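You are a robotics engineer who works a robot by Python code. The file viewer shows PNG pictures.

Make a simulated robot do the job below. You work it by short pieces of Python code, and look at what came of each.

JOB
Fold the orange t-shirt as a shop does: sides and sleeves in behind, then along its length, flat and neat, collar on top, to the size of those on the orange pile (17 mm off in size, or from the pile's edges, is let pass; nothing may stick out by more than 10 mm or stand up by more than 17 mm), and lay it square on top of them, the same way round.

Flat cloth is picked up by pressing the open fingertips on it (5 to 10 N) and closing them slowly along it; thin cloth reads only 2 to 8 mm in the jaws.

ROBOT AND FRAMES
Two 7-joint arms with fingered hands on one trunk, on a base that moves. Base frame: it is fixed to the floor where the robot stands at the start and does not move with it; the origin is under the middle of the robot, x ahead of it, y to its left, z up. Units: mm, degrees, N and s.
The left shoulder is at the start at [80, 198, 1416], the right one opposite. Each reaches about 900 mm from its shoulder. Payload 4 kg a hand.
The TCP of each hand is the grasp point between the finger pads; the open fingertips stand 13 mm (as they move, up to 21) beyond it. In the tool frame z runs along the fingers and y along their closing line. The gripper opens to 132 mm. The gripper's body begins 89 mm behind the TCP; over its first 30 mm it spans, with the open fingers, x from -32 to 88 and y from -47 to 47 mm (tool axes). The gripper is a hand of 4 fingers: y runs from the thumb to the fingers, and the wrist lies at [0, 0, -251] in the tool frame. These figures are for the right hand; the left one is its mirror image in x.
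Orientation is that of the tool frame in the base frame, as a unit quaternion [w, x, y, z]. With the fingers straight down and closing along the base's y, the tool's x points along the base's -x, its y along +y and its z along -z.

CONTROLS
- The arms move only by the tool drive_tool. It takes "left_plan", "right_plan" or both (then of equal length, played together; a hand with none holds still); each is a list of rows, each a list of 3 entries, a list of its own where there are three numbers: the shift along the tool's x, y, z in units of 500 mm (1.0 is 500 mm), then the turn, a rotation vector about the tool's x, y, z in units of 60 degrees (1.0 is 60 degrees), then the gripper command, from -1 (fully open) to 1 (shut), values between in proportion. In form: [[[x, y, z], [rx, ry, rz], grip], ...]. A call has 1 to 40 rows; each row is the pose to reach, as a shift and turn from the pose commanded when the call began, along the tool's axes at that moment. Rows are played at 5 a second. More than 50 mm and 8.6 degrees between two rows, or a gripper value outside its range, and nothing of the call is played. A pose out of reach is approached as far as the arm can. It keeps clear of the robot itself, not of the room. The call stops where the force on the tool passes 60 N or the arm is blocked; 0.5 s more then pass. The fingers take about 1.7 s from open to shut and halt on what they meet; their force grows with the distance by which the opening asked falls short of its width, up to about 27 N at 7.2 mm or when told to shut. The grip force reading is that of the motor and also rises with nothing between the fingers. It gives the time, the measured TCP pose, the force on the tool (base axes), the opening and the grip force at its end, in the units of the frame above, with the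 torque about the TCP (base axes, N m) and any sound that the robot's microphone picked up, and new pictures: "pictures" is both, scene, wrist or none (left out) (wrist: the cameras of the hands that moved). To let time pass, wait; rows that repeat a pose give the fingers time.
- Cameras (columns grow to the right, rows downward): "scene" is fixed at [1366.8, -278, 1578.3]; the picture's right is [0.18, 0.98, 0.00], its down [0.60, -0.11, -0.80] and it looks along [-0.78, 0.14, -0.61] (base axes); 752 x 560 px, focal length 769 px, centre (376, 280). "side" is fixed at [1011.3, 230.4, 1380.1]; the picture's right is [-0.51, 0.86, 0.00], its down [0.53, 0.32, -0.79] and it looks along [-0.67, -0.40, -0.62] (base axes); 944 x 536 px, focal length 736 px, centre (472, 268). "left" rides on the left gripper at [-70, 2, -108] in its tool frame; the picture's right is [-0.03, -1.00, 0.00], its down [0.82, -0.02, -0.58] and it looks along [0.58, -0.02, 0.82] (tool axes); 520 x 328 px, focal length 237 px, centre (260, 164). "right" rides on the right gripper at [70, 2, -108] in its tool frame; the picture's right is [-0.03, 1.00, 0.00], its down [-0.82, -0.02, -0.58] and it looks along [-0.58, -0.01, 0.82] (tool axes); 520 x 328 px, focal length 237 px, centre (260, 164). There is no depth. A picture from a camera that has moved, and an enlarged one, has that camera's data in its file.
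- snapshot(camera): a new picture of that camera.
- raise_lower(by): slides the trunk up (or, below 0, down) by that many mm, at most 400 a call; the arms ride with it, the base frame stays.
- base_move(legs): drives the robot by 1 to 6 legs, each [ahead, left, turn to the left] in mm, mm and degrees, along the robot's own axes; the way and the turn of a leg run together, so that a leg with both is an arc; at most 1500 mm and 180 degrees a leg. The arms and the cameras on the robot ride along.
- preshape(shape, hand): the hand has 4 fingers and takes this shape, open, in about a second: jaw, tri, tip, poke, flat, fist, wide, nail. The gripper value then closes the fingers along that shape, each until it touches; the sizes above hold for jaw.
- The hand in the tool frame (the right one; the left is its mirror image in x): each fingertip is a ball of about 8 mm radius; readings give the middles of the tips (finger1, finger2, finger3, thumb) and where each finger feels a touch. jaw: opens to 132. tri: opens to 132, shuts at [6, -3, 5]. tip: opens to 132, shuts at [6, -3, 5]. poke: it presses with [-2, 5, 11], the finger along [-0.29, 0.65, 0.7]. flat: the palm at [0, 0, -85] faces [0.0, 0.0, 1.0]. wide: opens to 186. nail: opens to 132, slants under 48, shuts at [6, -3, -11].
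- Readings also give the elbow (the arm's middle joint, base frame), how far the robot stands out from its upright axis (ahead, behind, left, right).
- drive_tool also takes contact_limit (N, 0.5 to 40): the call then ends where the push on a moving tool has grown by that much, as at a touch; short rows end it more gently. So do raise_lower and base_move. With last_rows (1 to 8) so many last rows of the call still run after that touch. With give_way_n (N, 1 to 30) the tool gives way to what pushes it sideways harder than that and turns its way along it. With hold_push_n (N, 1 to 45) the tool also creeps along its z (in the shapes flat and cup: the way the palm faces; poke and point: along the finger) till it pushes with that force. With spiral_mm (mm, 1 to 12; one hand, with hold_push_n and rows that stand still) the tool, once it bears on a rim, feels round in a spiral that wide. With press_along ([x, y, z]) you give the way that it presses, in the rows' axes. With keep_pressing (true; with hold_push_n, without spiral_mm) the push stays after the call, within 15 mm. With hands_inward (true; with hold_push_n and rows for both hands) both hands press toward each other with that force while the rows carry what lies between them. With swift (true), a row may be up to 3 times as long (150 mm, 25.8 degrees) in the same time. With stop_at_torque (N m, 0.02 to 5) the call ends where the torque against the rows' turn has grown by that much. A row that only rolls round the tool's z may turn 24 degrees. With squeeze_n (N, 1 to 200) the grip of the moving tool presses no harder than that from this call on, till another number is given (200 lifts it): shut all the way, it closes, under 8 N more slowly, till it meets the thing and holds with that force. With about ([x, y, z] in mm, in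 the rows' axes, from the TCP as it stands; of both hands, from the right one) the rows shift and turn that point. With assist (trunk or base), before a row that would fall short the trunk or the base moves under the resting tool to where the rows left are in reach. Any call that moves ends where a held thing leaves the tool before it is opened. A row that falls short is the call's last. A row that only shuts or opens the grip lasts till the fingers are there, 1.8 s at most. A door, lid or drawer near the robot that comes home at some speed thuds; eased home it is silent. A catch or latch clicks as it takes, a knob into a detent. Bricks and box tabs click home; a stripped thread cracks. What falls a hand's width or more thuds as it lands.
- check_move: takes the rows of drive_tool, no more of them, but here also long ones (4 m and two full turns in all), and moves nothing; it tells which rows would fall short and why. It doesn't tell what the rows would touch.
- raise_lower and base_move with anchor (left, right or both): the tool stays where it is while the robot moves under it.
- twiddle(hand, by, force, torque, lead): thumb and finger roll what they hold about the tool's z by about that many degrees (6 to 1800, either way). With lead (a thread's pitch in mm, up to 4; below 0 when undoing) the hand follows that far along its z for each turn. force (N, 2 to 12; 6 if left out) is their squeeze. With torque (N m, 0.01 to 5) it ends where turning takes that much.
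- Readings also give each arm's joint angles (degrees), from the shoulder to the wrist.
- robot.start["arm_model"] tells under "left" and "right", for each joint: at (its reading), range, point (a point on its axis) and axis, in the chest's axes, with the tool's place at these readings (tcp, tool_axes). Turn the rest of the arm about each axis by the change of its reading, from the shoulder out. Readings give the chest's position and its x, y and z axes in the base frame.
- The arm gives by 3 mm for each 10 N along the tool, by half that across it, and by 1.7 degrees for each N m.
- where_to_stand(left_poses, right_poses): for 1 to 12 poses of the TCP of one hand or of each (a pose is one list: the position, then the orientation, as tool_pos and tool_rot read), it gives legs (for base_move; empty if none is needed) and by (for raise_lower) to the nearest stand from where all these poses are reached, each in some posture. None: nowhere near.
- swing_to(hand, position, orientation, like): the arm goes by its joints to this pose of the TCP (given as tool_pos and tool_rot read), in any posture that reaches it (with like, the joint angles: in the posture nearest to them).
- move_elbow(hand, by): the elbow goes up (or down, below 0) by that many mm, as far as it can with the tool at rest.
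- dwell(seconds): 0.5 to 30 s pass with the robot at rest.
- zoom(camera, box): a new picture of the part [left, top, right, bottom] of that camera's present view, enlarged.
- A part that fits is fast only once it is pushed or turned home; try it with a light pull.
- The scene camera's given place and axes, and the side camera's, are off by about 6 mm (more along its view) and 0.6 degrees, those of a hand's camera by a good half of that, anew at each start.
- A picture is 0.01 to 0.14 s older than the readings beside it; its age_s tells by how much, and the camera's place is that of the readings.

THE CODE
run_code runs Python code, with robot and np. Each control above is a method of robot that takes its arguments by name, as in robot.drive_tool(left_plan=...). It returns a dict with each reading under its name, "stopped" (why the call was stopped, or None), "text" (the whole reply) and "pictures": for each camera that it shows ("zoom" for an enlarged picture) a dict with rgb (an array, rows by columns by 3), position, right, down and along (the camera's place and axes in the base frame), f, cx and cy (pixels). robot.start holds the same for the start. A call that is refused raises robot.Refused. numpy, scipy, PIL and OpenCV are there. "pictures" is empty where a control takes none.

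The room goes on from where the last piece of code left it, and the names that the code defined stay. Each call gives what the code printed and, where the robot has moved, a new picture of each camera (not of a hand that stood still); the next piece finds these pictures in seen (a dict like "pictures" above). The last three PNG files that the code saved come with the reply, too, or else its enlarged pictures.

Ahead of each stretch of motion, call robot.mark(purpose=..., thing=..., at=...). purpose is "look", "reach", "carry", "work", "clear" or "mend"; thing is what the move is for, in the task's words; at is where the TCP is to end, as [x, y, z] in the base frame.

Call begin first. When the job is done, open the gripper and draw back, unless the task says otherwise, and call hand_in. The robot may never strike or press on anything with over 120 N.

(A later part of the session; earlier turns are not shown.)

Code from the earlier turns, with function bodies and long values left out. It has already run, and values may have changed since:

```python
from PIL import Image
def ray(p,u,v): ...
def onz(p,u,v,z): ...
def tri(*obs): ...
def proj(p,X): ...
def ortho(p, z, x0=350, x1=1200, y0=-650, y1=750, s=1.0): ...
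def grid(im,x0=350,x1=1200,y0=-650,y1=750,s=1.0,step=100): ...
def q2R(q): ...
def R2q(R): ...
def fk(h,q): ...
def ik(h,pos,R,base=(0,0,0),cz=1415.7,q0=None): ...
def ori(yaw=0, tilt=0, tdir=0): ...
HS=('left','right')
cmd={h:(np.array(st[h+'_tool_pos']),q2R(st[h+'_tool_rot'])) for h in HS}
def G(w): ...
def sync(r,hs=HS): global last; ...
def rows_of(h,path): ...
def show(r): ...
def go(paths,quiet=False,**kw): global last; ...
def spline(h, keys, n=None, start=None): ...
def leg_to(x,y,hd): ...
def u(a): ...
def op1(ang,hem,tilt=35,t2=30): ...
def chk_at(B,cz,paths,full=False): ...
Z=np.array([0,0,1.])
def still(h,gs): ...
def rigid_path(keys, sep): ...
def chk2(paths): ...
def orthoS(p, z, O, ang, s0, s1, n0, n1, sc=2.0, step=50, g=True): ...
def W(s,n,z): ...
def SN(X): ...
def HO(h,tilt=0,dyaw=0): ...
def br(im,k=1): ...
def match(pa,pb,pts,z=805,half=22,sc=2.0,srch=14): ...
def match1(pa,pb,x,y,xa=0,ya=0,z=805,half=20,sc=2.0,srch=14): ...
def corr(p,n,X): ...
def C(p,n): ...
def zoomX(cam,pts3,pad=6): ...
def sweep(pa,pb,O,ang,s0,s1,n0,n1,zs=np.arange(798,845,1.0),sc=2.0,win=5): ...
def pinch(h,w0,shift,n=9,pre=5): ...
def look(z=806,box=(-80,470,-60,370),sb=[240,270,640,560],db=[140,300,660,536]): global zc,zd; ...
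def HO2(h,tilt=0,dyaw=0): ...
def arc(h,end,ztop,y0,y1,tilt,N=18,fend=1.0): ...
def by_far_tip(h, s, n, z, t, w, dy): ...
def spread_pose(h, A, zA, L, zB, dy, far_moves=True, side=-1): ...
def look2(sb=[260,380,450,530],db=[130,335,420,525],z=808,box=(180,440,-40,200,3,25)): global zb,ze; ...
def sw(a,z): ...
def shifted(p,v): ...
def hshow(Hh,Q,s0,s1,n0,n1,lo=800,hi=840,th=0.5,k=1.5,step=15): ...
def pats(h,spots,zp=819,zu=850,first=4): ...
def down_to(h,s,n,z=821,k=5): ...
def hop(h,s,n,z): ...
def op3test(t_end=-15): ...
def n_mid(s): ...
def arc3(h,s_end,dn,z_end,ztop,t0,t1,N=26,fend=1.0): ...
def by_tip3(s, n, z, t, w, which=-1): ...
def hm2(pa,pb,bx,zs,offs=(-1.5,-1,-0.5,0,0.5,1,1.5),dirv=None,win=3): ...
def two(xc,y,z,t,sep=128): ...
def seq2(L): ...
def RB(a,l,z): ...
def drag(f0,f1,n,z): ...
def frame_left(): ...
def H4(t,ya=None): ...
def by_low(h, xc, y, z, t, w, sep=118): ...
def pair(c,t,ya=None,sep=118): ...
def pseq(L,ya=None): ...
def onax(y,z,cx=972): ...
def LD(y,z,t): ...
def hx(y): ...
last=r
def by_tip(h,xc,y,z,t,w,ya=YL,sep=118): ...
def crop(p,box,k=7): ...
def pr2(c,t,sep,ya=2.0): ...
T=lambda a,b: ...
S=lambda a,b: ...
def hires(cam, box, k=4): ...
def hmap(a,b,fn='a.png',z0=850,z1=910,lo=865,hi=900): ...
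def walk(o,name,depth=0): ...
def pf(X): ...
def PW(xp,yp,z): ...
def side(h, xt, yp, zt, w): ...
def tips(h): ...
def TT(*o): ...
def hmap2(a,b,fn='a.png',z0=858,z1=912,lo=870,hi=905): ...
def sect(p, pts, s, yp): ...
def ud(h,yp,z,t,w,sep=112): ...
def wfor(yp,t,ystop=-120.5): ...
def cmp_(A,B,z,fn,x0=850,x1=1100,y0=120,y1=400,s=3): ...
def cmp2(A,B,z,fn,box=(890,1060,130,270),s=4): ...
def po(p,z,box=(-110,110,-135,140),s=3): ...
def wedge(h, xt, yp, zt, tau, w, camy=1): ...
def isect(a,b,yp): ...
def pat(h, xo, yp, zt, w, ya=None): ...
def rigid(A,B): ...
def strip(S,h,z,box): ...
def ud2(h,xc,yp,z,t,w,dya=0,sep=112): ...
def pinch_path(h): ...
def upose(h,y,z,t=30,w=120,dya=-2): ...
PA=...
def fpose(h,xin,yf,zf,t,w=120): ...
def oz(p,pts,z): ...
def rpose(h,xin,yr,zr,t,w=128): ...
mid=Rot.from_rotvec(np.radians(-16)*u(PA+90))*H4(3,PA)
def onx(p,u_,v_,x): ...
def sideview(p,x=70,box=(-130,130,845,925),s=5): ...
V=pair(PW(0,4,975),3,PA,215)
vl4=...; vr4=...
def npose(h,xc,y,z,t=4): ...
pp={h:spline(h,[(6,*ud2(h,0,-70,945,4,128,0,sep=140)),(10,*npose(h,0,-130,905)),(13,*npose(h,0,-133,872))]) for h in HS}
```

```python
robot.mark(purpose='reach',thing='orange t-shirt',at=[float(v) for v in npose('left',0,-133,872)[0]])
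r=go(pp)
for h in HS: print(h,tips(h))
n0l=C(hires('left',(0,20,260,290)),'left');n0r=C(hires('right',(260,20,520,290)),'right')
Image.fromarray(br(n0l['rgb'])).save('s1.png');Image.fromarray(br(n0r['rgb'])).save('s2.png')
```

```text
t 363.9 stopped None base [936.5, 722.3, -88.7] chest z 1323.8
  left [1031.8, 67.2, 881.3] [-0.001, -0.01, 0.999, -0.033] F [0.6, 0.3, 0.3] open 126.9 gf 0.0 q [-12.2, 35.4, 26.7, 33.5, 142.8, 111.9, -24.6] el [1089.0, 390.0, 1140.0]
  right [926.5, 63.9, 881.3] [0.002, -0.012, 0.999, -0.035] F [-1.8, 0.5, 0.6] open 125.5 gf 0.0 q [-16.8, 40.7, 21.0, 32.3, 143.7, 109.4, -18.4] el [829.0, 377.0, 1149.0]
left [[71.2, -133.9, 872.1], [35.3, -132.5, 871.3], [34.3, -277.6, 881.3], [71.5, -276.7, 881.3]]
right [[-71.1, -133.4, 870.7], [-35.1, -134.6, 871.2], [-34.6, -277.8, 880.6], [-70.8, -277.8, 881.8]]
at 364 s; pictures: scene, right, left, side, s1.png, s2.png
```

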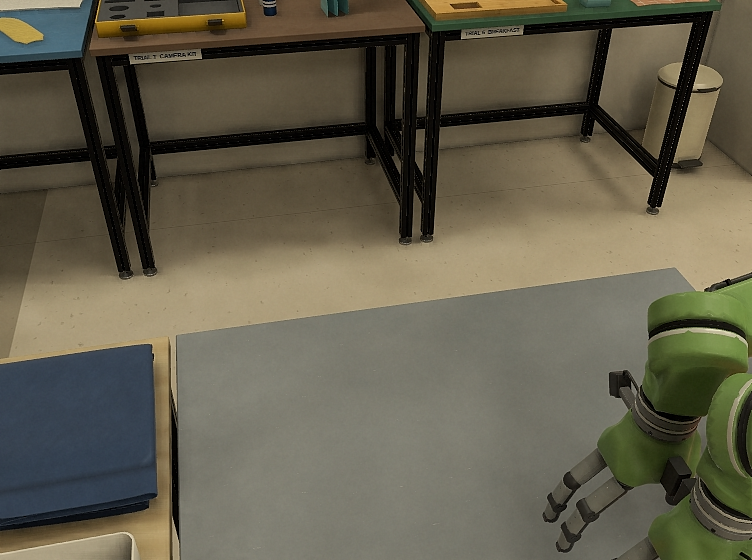

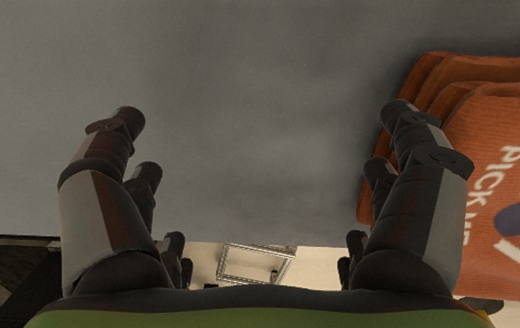

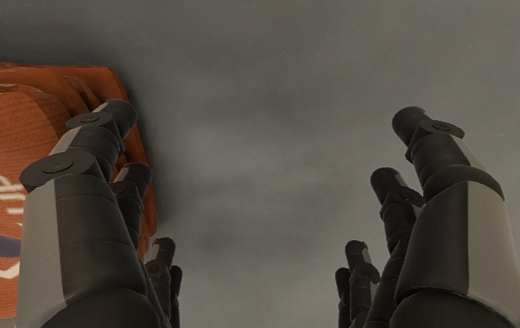

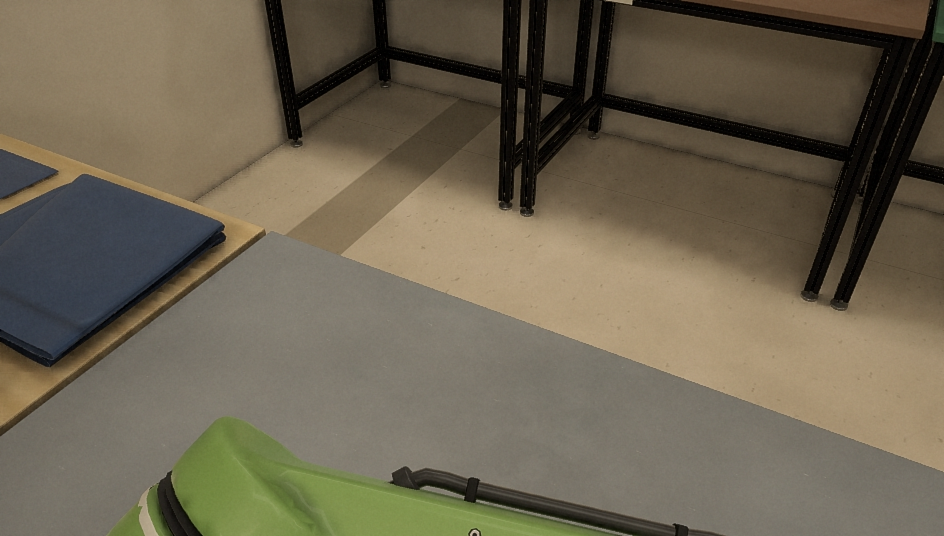

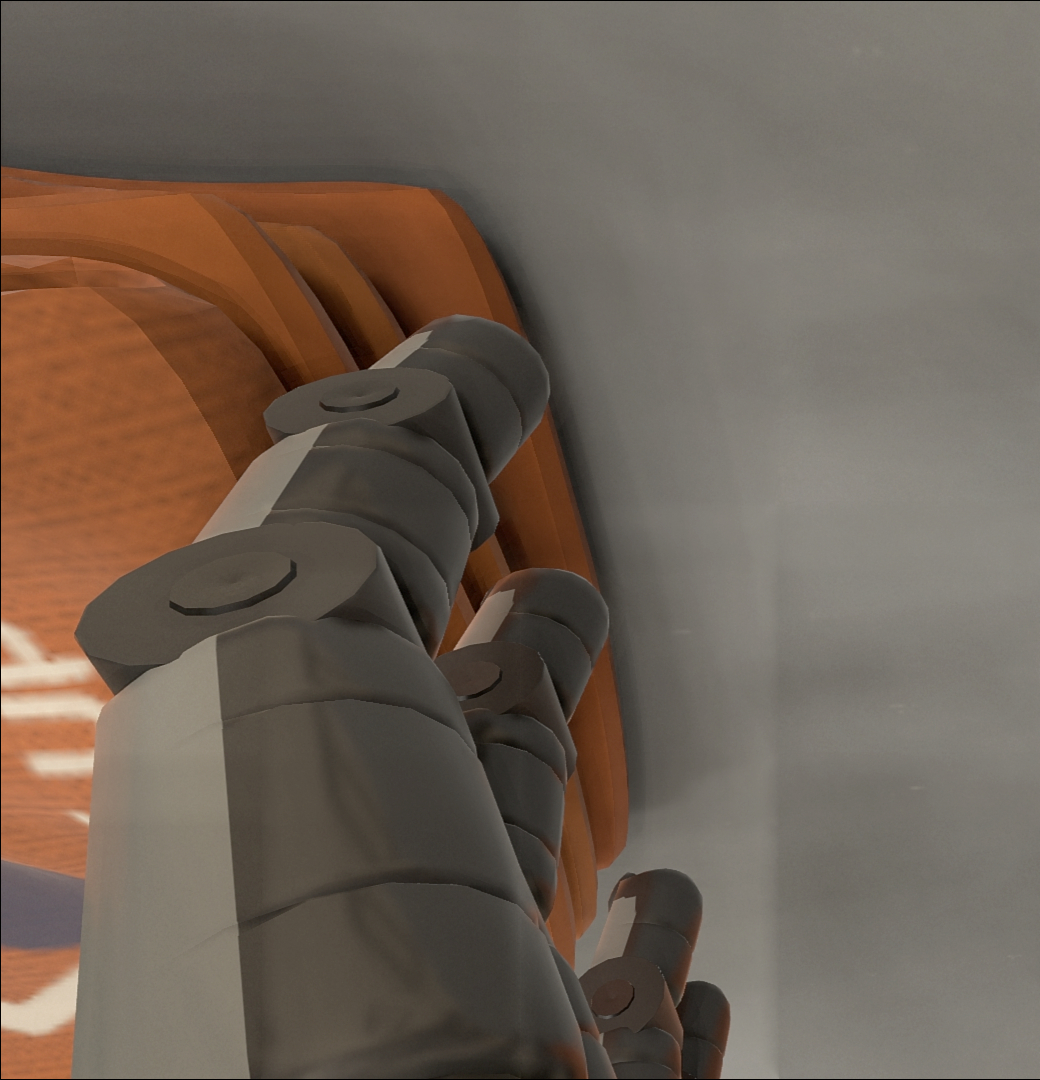

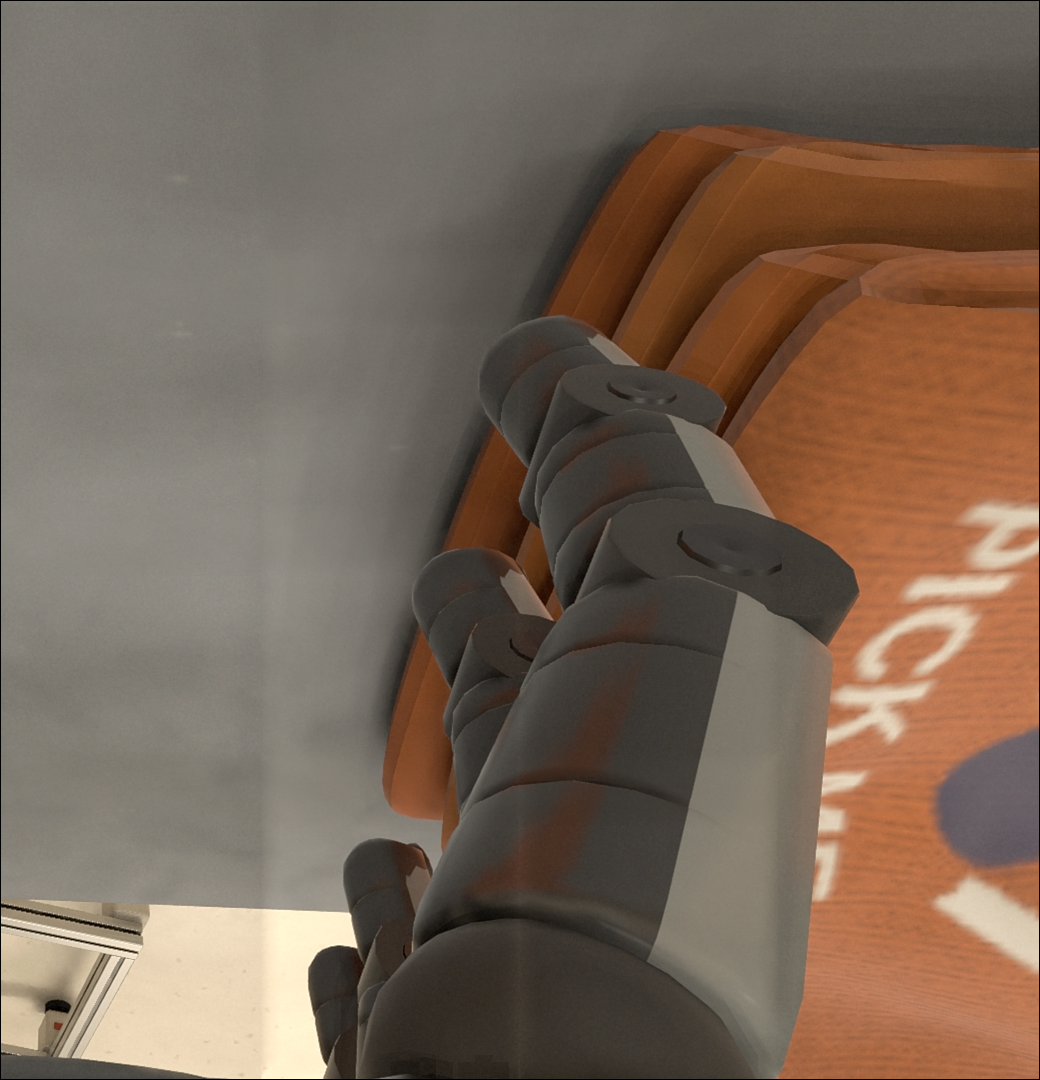

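```python
robot.mark(purpose='work',thing='orange t-shirt',at=[float(v) for v in npose('left',28,-114,873)[0]])
pp={h:spline(h,[(2,*npose(h,0,-122,873)),(5,*npose(h,0,-114,873)),(12,*npose(h,30,-114,873)),(15,*npose(h,28,-128,875))]) for h in HS}
r=go(pp)
for h in HS: print(h,tips(h))
robot.mark(purpose='clear',thing='orange t-shirt',at=[float(v) for v in V['left'][0]])
pp={h:spline(h,[(3,*npose(h,22,-128,912)),(7,*ud2(h,8,-60,950,4,128,0,sep=145)),(12,V[h][0],V[h][1],G(128))]) for h in HS}
if not r['stopped'] and chk2(pp):
    r=go(pp)
    vl5=C(hires('left',(110,66,410,272)),'left');vr5=C(hires('right',(110,66,410,272)),'right')
    Image.fromarray(br(vl5['rgb'])).save('s1.png');Image.fromarray(br(vr5['rgb'])).save('s2.png')
    Image.fromarray(np.vstack([np.hstack([po(p,875,(-115,115,-130,-60)) for p in ps_]) for ps_ in ((vl4,vr4),(vl5,vr5))]+[np.hstack([po(p,875,(-115,115,70,135)) for p in ps_]) for ps_ in ((vl4,vr4),(vl5,vr5))])).save('s3.png')
```

```text
t 367.5 stopped None base [936.5, 722.3, -88.7] chest z 1323.8
  left [1059.3, 72.8, 884.4] [-0.001, -0.01, 0.999, -0.033] F [0.4, 0.7, 0.9] open 126.9 gf 0.1 q [-9.5, 31.4, 30.3, 35.8, 141.5, 114.7, -28.8] el [1102.0, 398.0, 1133.0]
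  right [954.5, 69.4, 884.6] [0.002, -0.012, 0.999, -0.035] F [-1.7, 0.3, -0.1] open 125.5 gf 0.0 q [-19.5, 42.5, 19.6, 31.6, 143.7, 109.1, -15.5] el [843.0, 377.0, 1153.0]
left [[98.8, -129.0, 875.2], [62.9, -127.5, 874.4], [61.9, -272.6, 884.4], [99.1, -271.8, 884.4]]
right [[-43.0, -128.5, 874.0], [-7.0, -129.7, 874.5], [-6.4, -272.9, 883.9], [-42.7, -272.9, 885.1]]
ok
t 371.2 stopped None base [936.5, 722.4, -88.7] chest z 1327.8
  left [1082.4, 277.6, 975.9] [0.0, -0.01, 1.0, -0.025] F [-0.4, 0.8, -0.7] open 127.1 gf 0.1 q [-10.3, -30.5, 86.0, 62.3, 114.9, 153.3, -54.8] el [1126.0, 575.0, 1118.0]
  right [866.4, 273.6, 975.1] [-0.001, -0.011, 1.0, -0.025] F [-2.6, 0.3, -0.5] open 125.5 gf 0.1 q [-18.0, -24.7, 79.4, 64.9, 109.2, 159.0, -52.1] el [772.0, 555.0, 1108.0]
at 371 s; pictures: scene, right, left, side, s1.png, s2.png, s3.png
```

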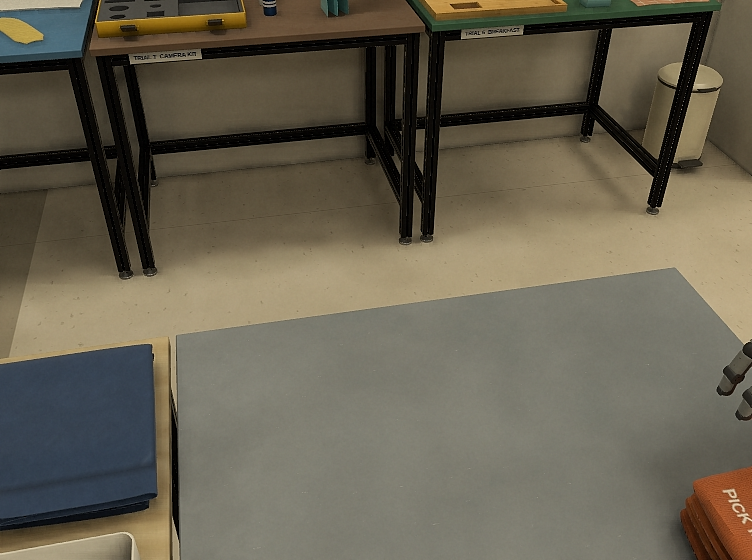

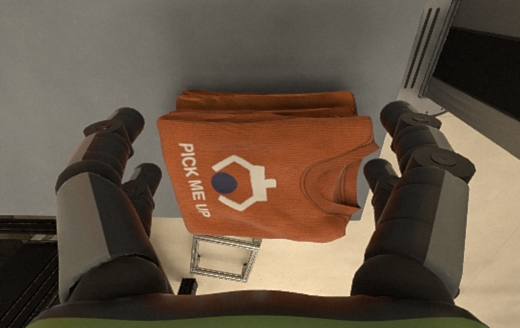

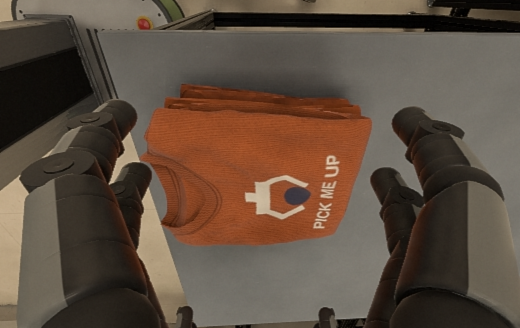

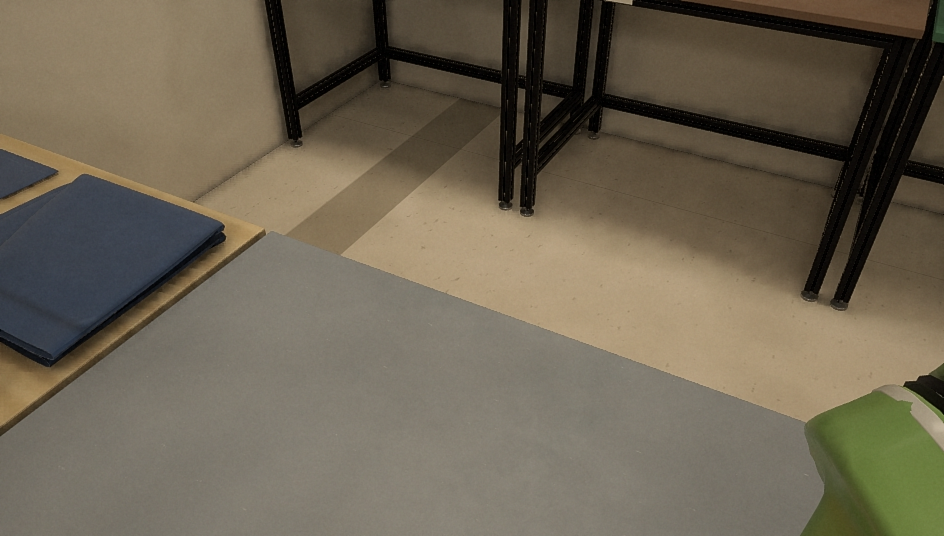

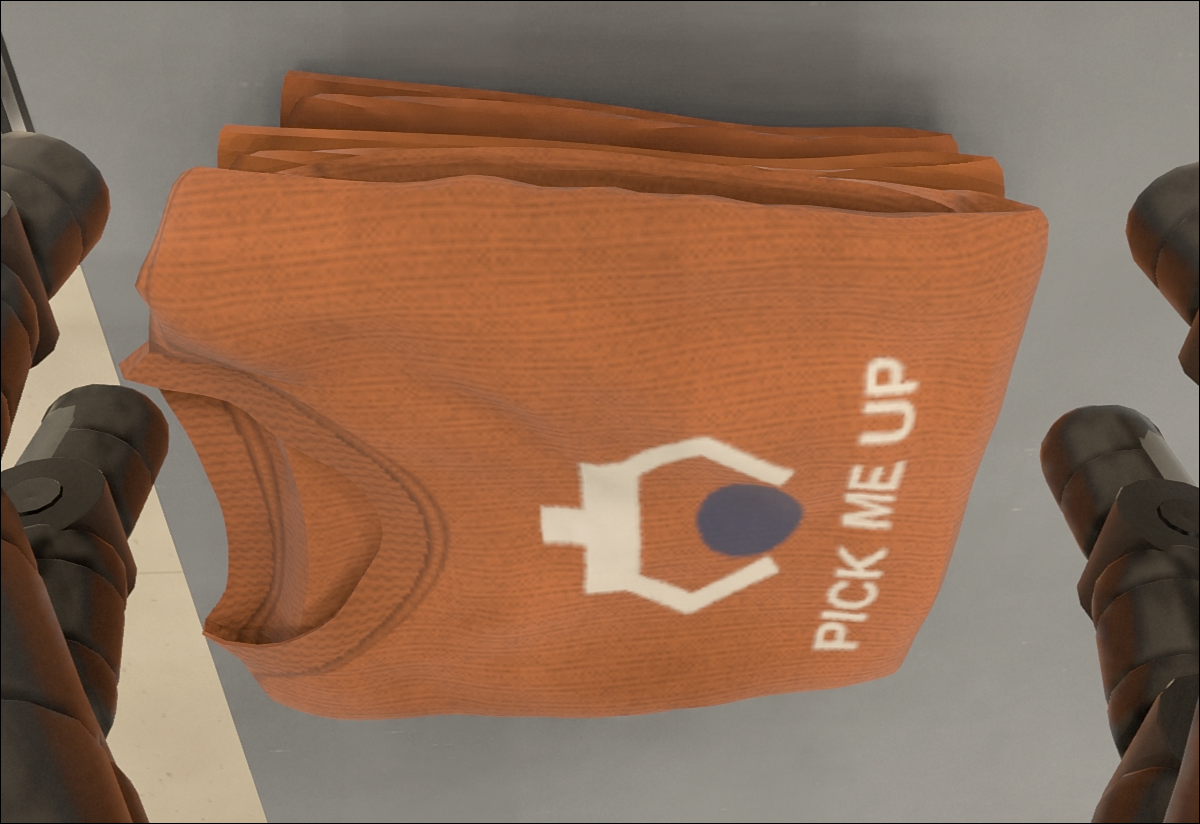

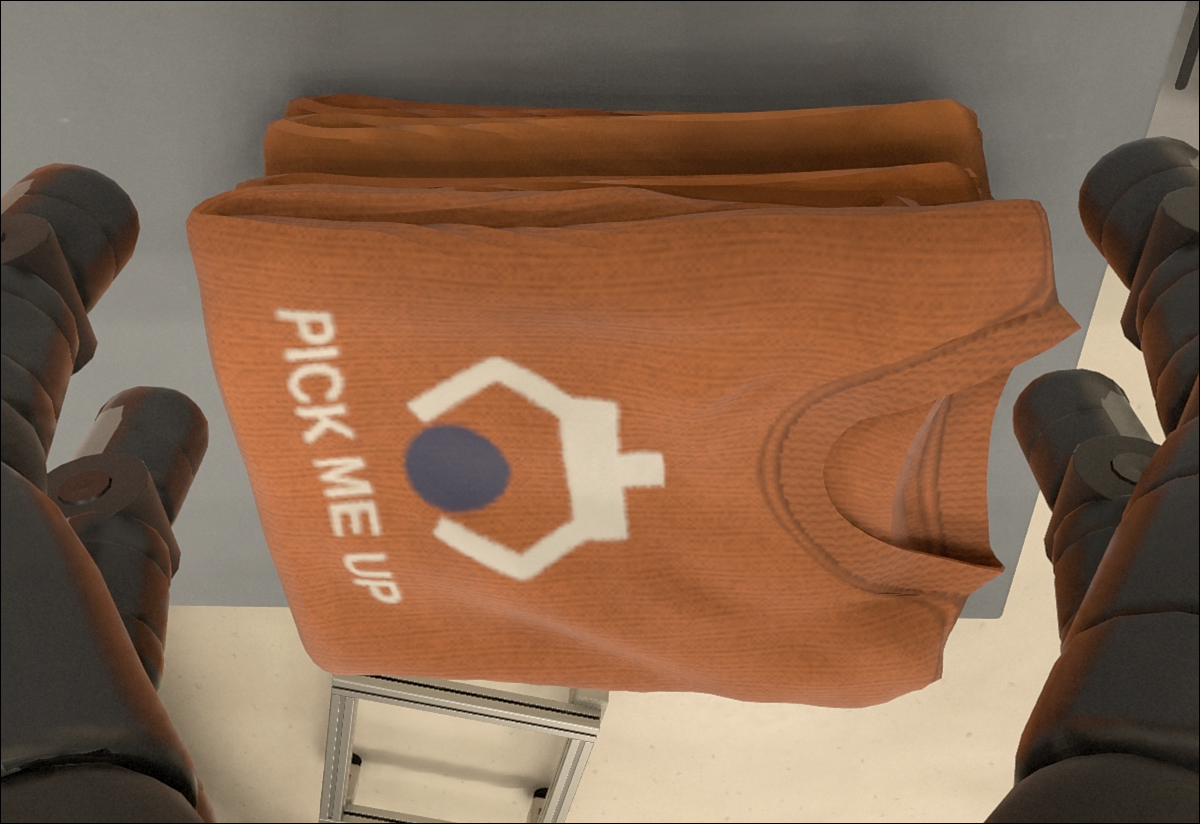

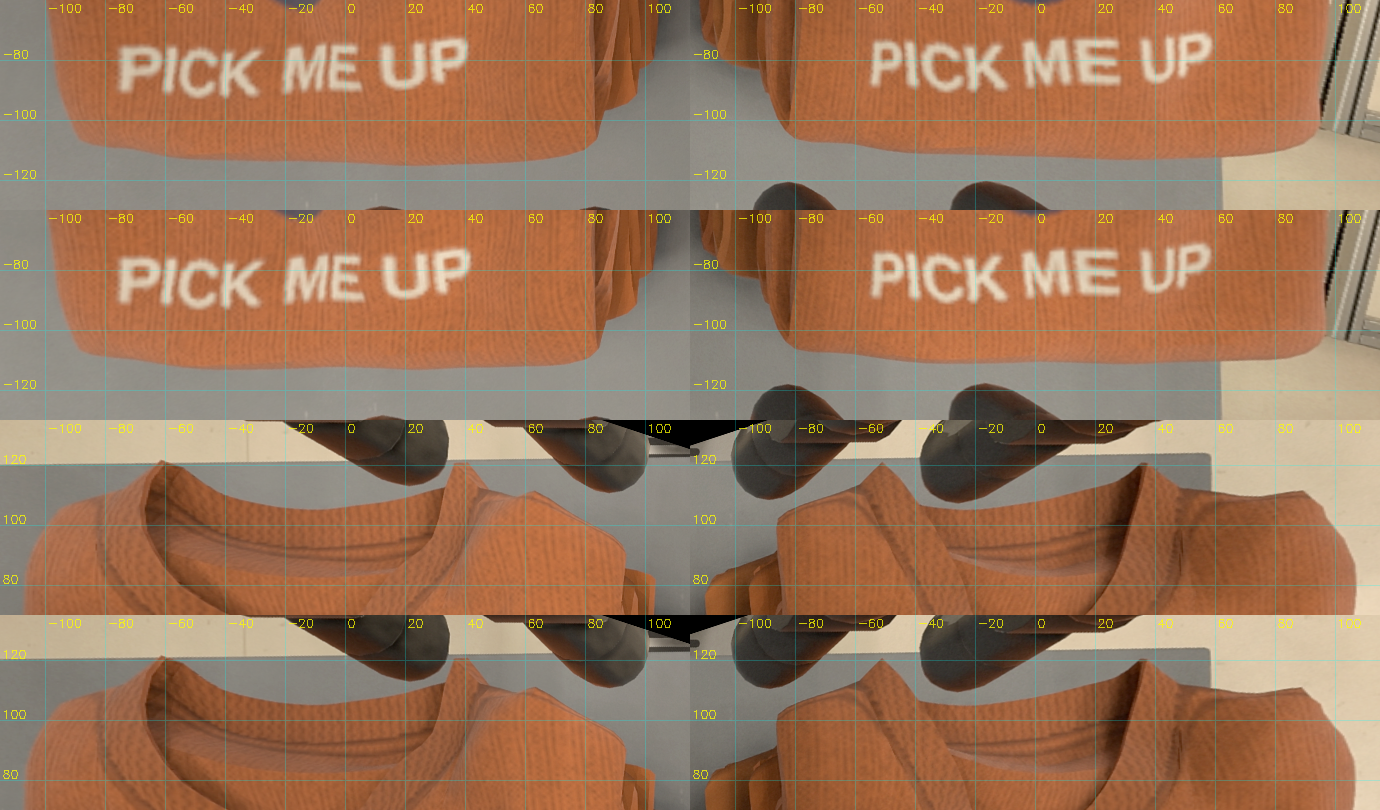

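```python
for k,(a_,b_) in {'far collar tip':((120,364),(1004,569)),'near collar tip':((203,633),(1081,327))}.items(): print(k,TT((vl5,*a_,1),(vr5,*b_,1)))
print('far',oz(vl5,[(190,169),(470,176)],882),oz(vl5,[(450,147)],868),'near',oz(vr5,[(1040,201)],882),oz(vr5,[(330,184)],868))
Hh=hmap2(vl5,vr5,'s1.png',z0=876,z1=908,lo=876,hi=906)
E=pair(PW(0,55,1065),5,PA,300)
pp={h:spline(h,[(7,E[h][0],E[h][1],G(128))]) for h in HS}
if chk2(pp):
    robot.mark(purpose='clear',thing='orange t-shirt',at=[float(v) for v in E['left'][0]])
    r=go(pp)
    fl=C(hires('left',(150,70,400,240)),'left');fr=C(hires('right',(110,70,360,240)),'right')
    Image.fromarray(np.vstack([br(fl['rgb']),br(fr['rgb'])])).save('s2.png')
```

```text
far collar tip ([38.9, 121.9, 872.1], [0.0, 0.0])
near collar tip ([-54.5, 118.1, 880.5], [0.1, 0.1])
far [[95.7, 89.0], [94.5, 28.9]] [[95.7, 34.3]] near [[-88.9, 99.4]] [[-87.0, -69.8]]
{'left hand would fall short': 'row 4, 5, 6, 7 (row 4: joint 3, 6 at its end (1 is at the shoulder); short by 17.0 mm and 0.0 degrees; the last pose is in reach with the trunk moved by 100.0 mm; with assist the robot looks for a place from which the rows are in reach)', 'right hand would fall short': 'row 4, 5, 6, 7 (row 4: joint 3, 6 at its end (1 is at the shoulder); short by 13.0 mm and 0.0 degrees; the last pose is in reach with the trunk moved by 50.0 mm; with assist the robot looks for a place from which the rows are in reach)'}
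at 371 s; pictures: scene, side, s1.png
```

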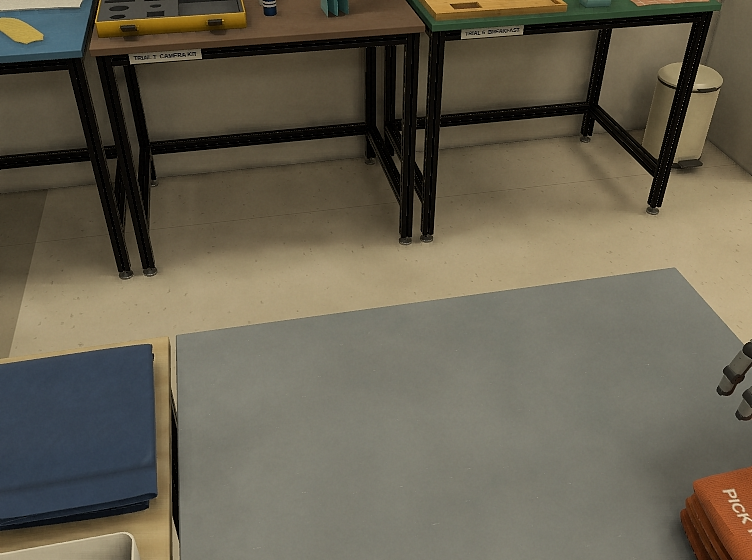

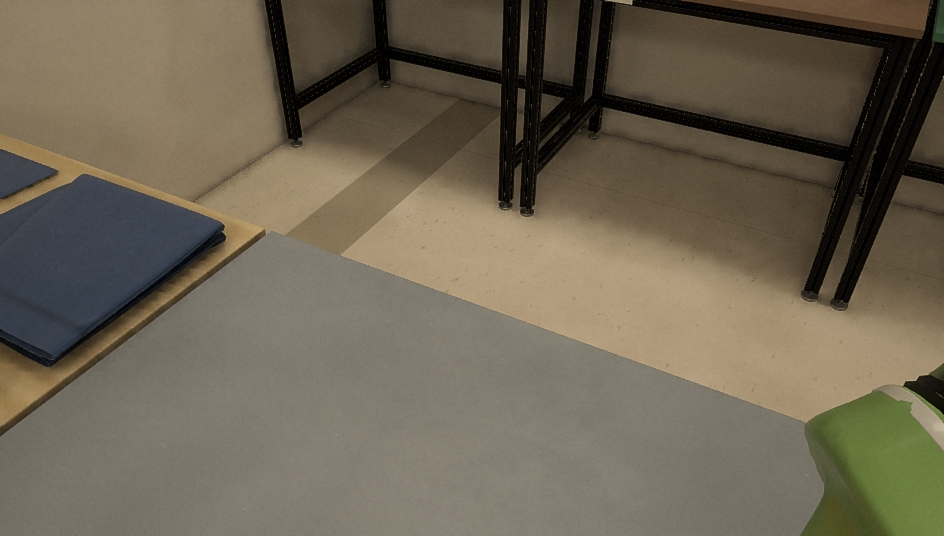

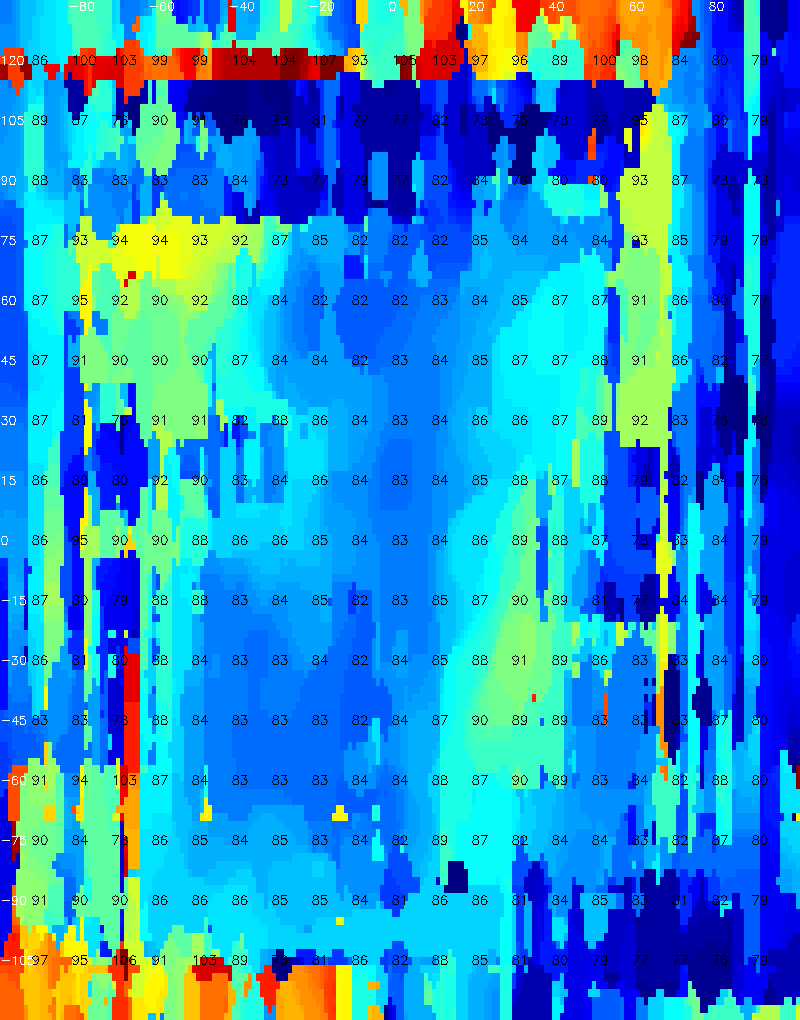

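```python
robot.mark(purpose='clear',thing='orange t-shirt',at=[float(v) for v in cmd['left'][0]+Z*90])
r=robot.raise_lower(by=90);sync(r);show(r)
fl=C(hires('left',(150,70,380,220)),'left');fr=C(hires('right',(150,70,380,220)),'right')
Image.fromarray(np.vstack([br(fl['rgb']),br(fr['rgb'])])).save('s2.png')
```

```text
t 372.6 stopped None base [936.5, 722.4, -88.7] chest z 1415.8
  left [1082.9, 278.2, 1065.4] [0.0, -0.01, 1.0, -0.024] F [0.0, 1.8, 0.8] open 126.9 gf 0.0 q [-10.3, -31.1, 87.1, 61.5, 115.1, 152.9, -54.6] el [1127.0, 576.0, 1208.0]
  right [866.3, 273.8, 1065.4] [-0.001, -0.011, 1.0, -0.025] F [-2.6, 1.0, 0.0] open 125.5 gf 0.1 q [-18.0, -25.2, 80.7, 64.1, 109.5, 158.7, -51.7] el [772.0, 556.0, 1198.0]
at 373 s; pictures: scene, right, left, side, s2.png
```

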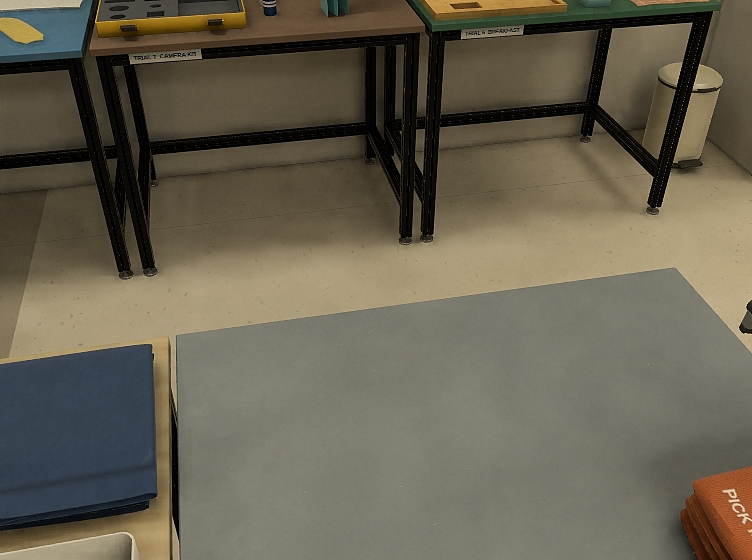

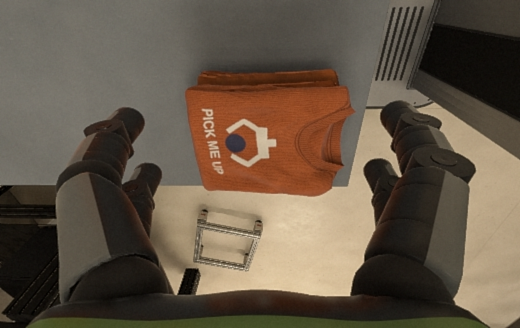

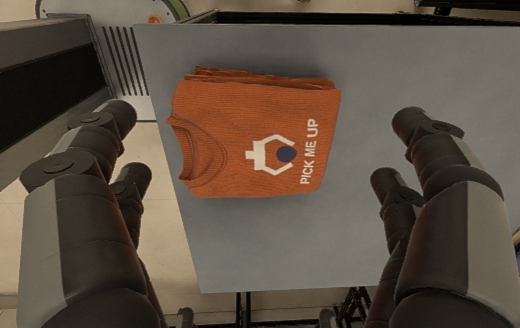

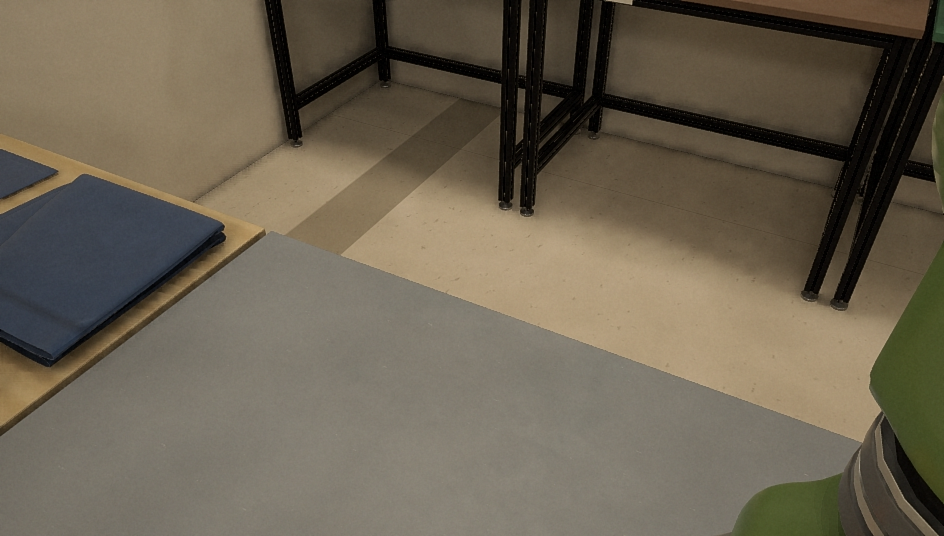

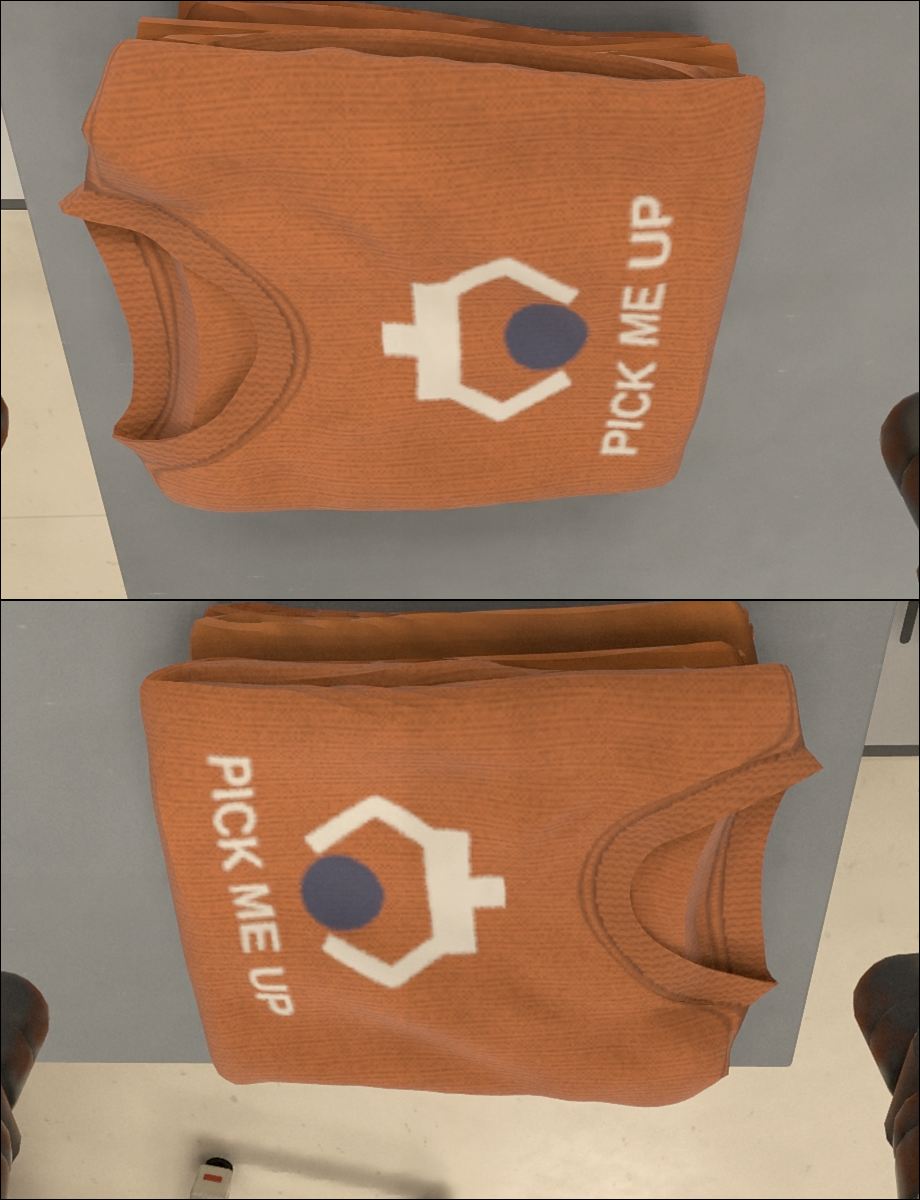

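Request:
hand_in()

```text
Handed in.
```

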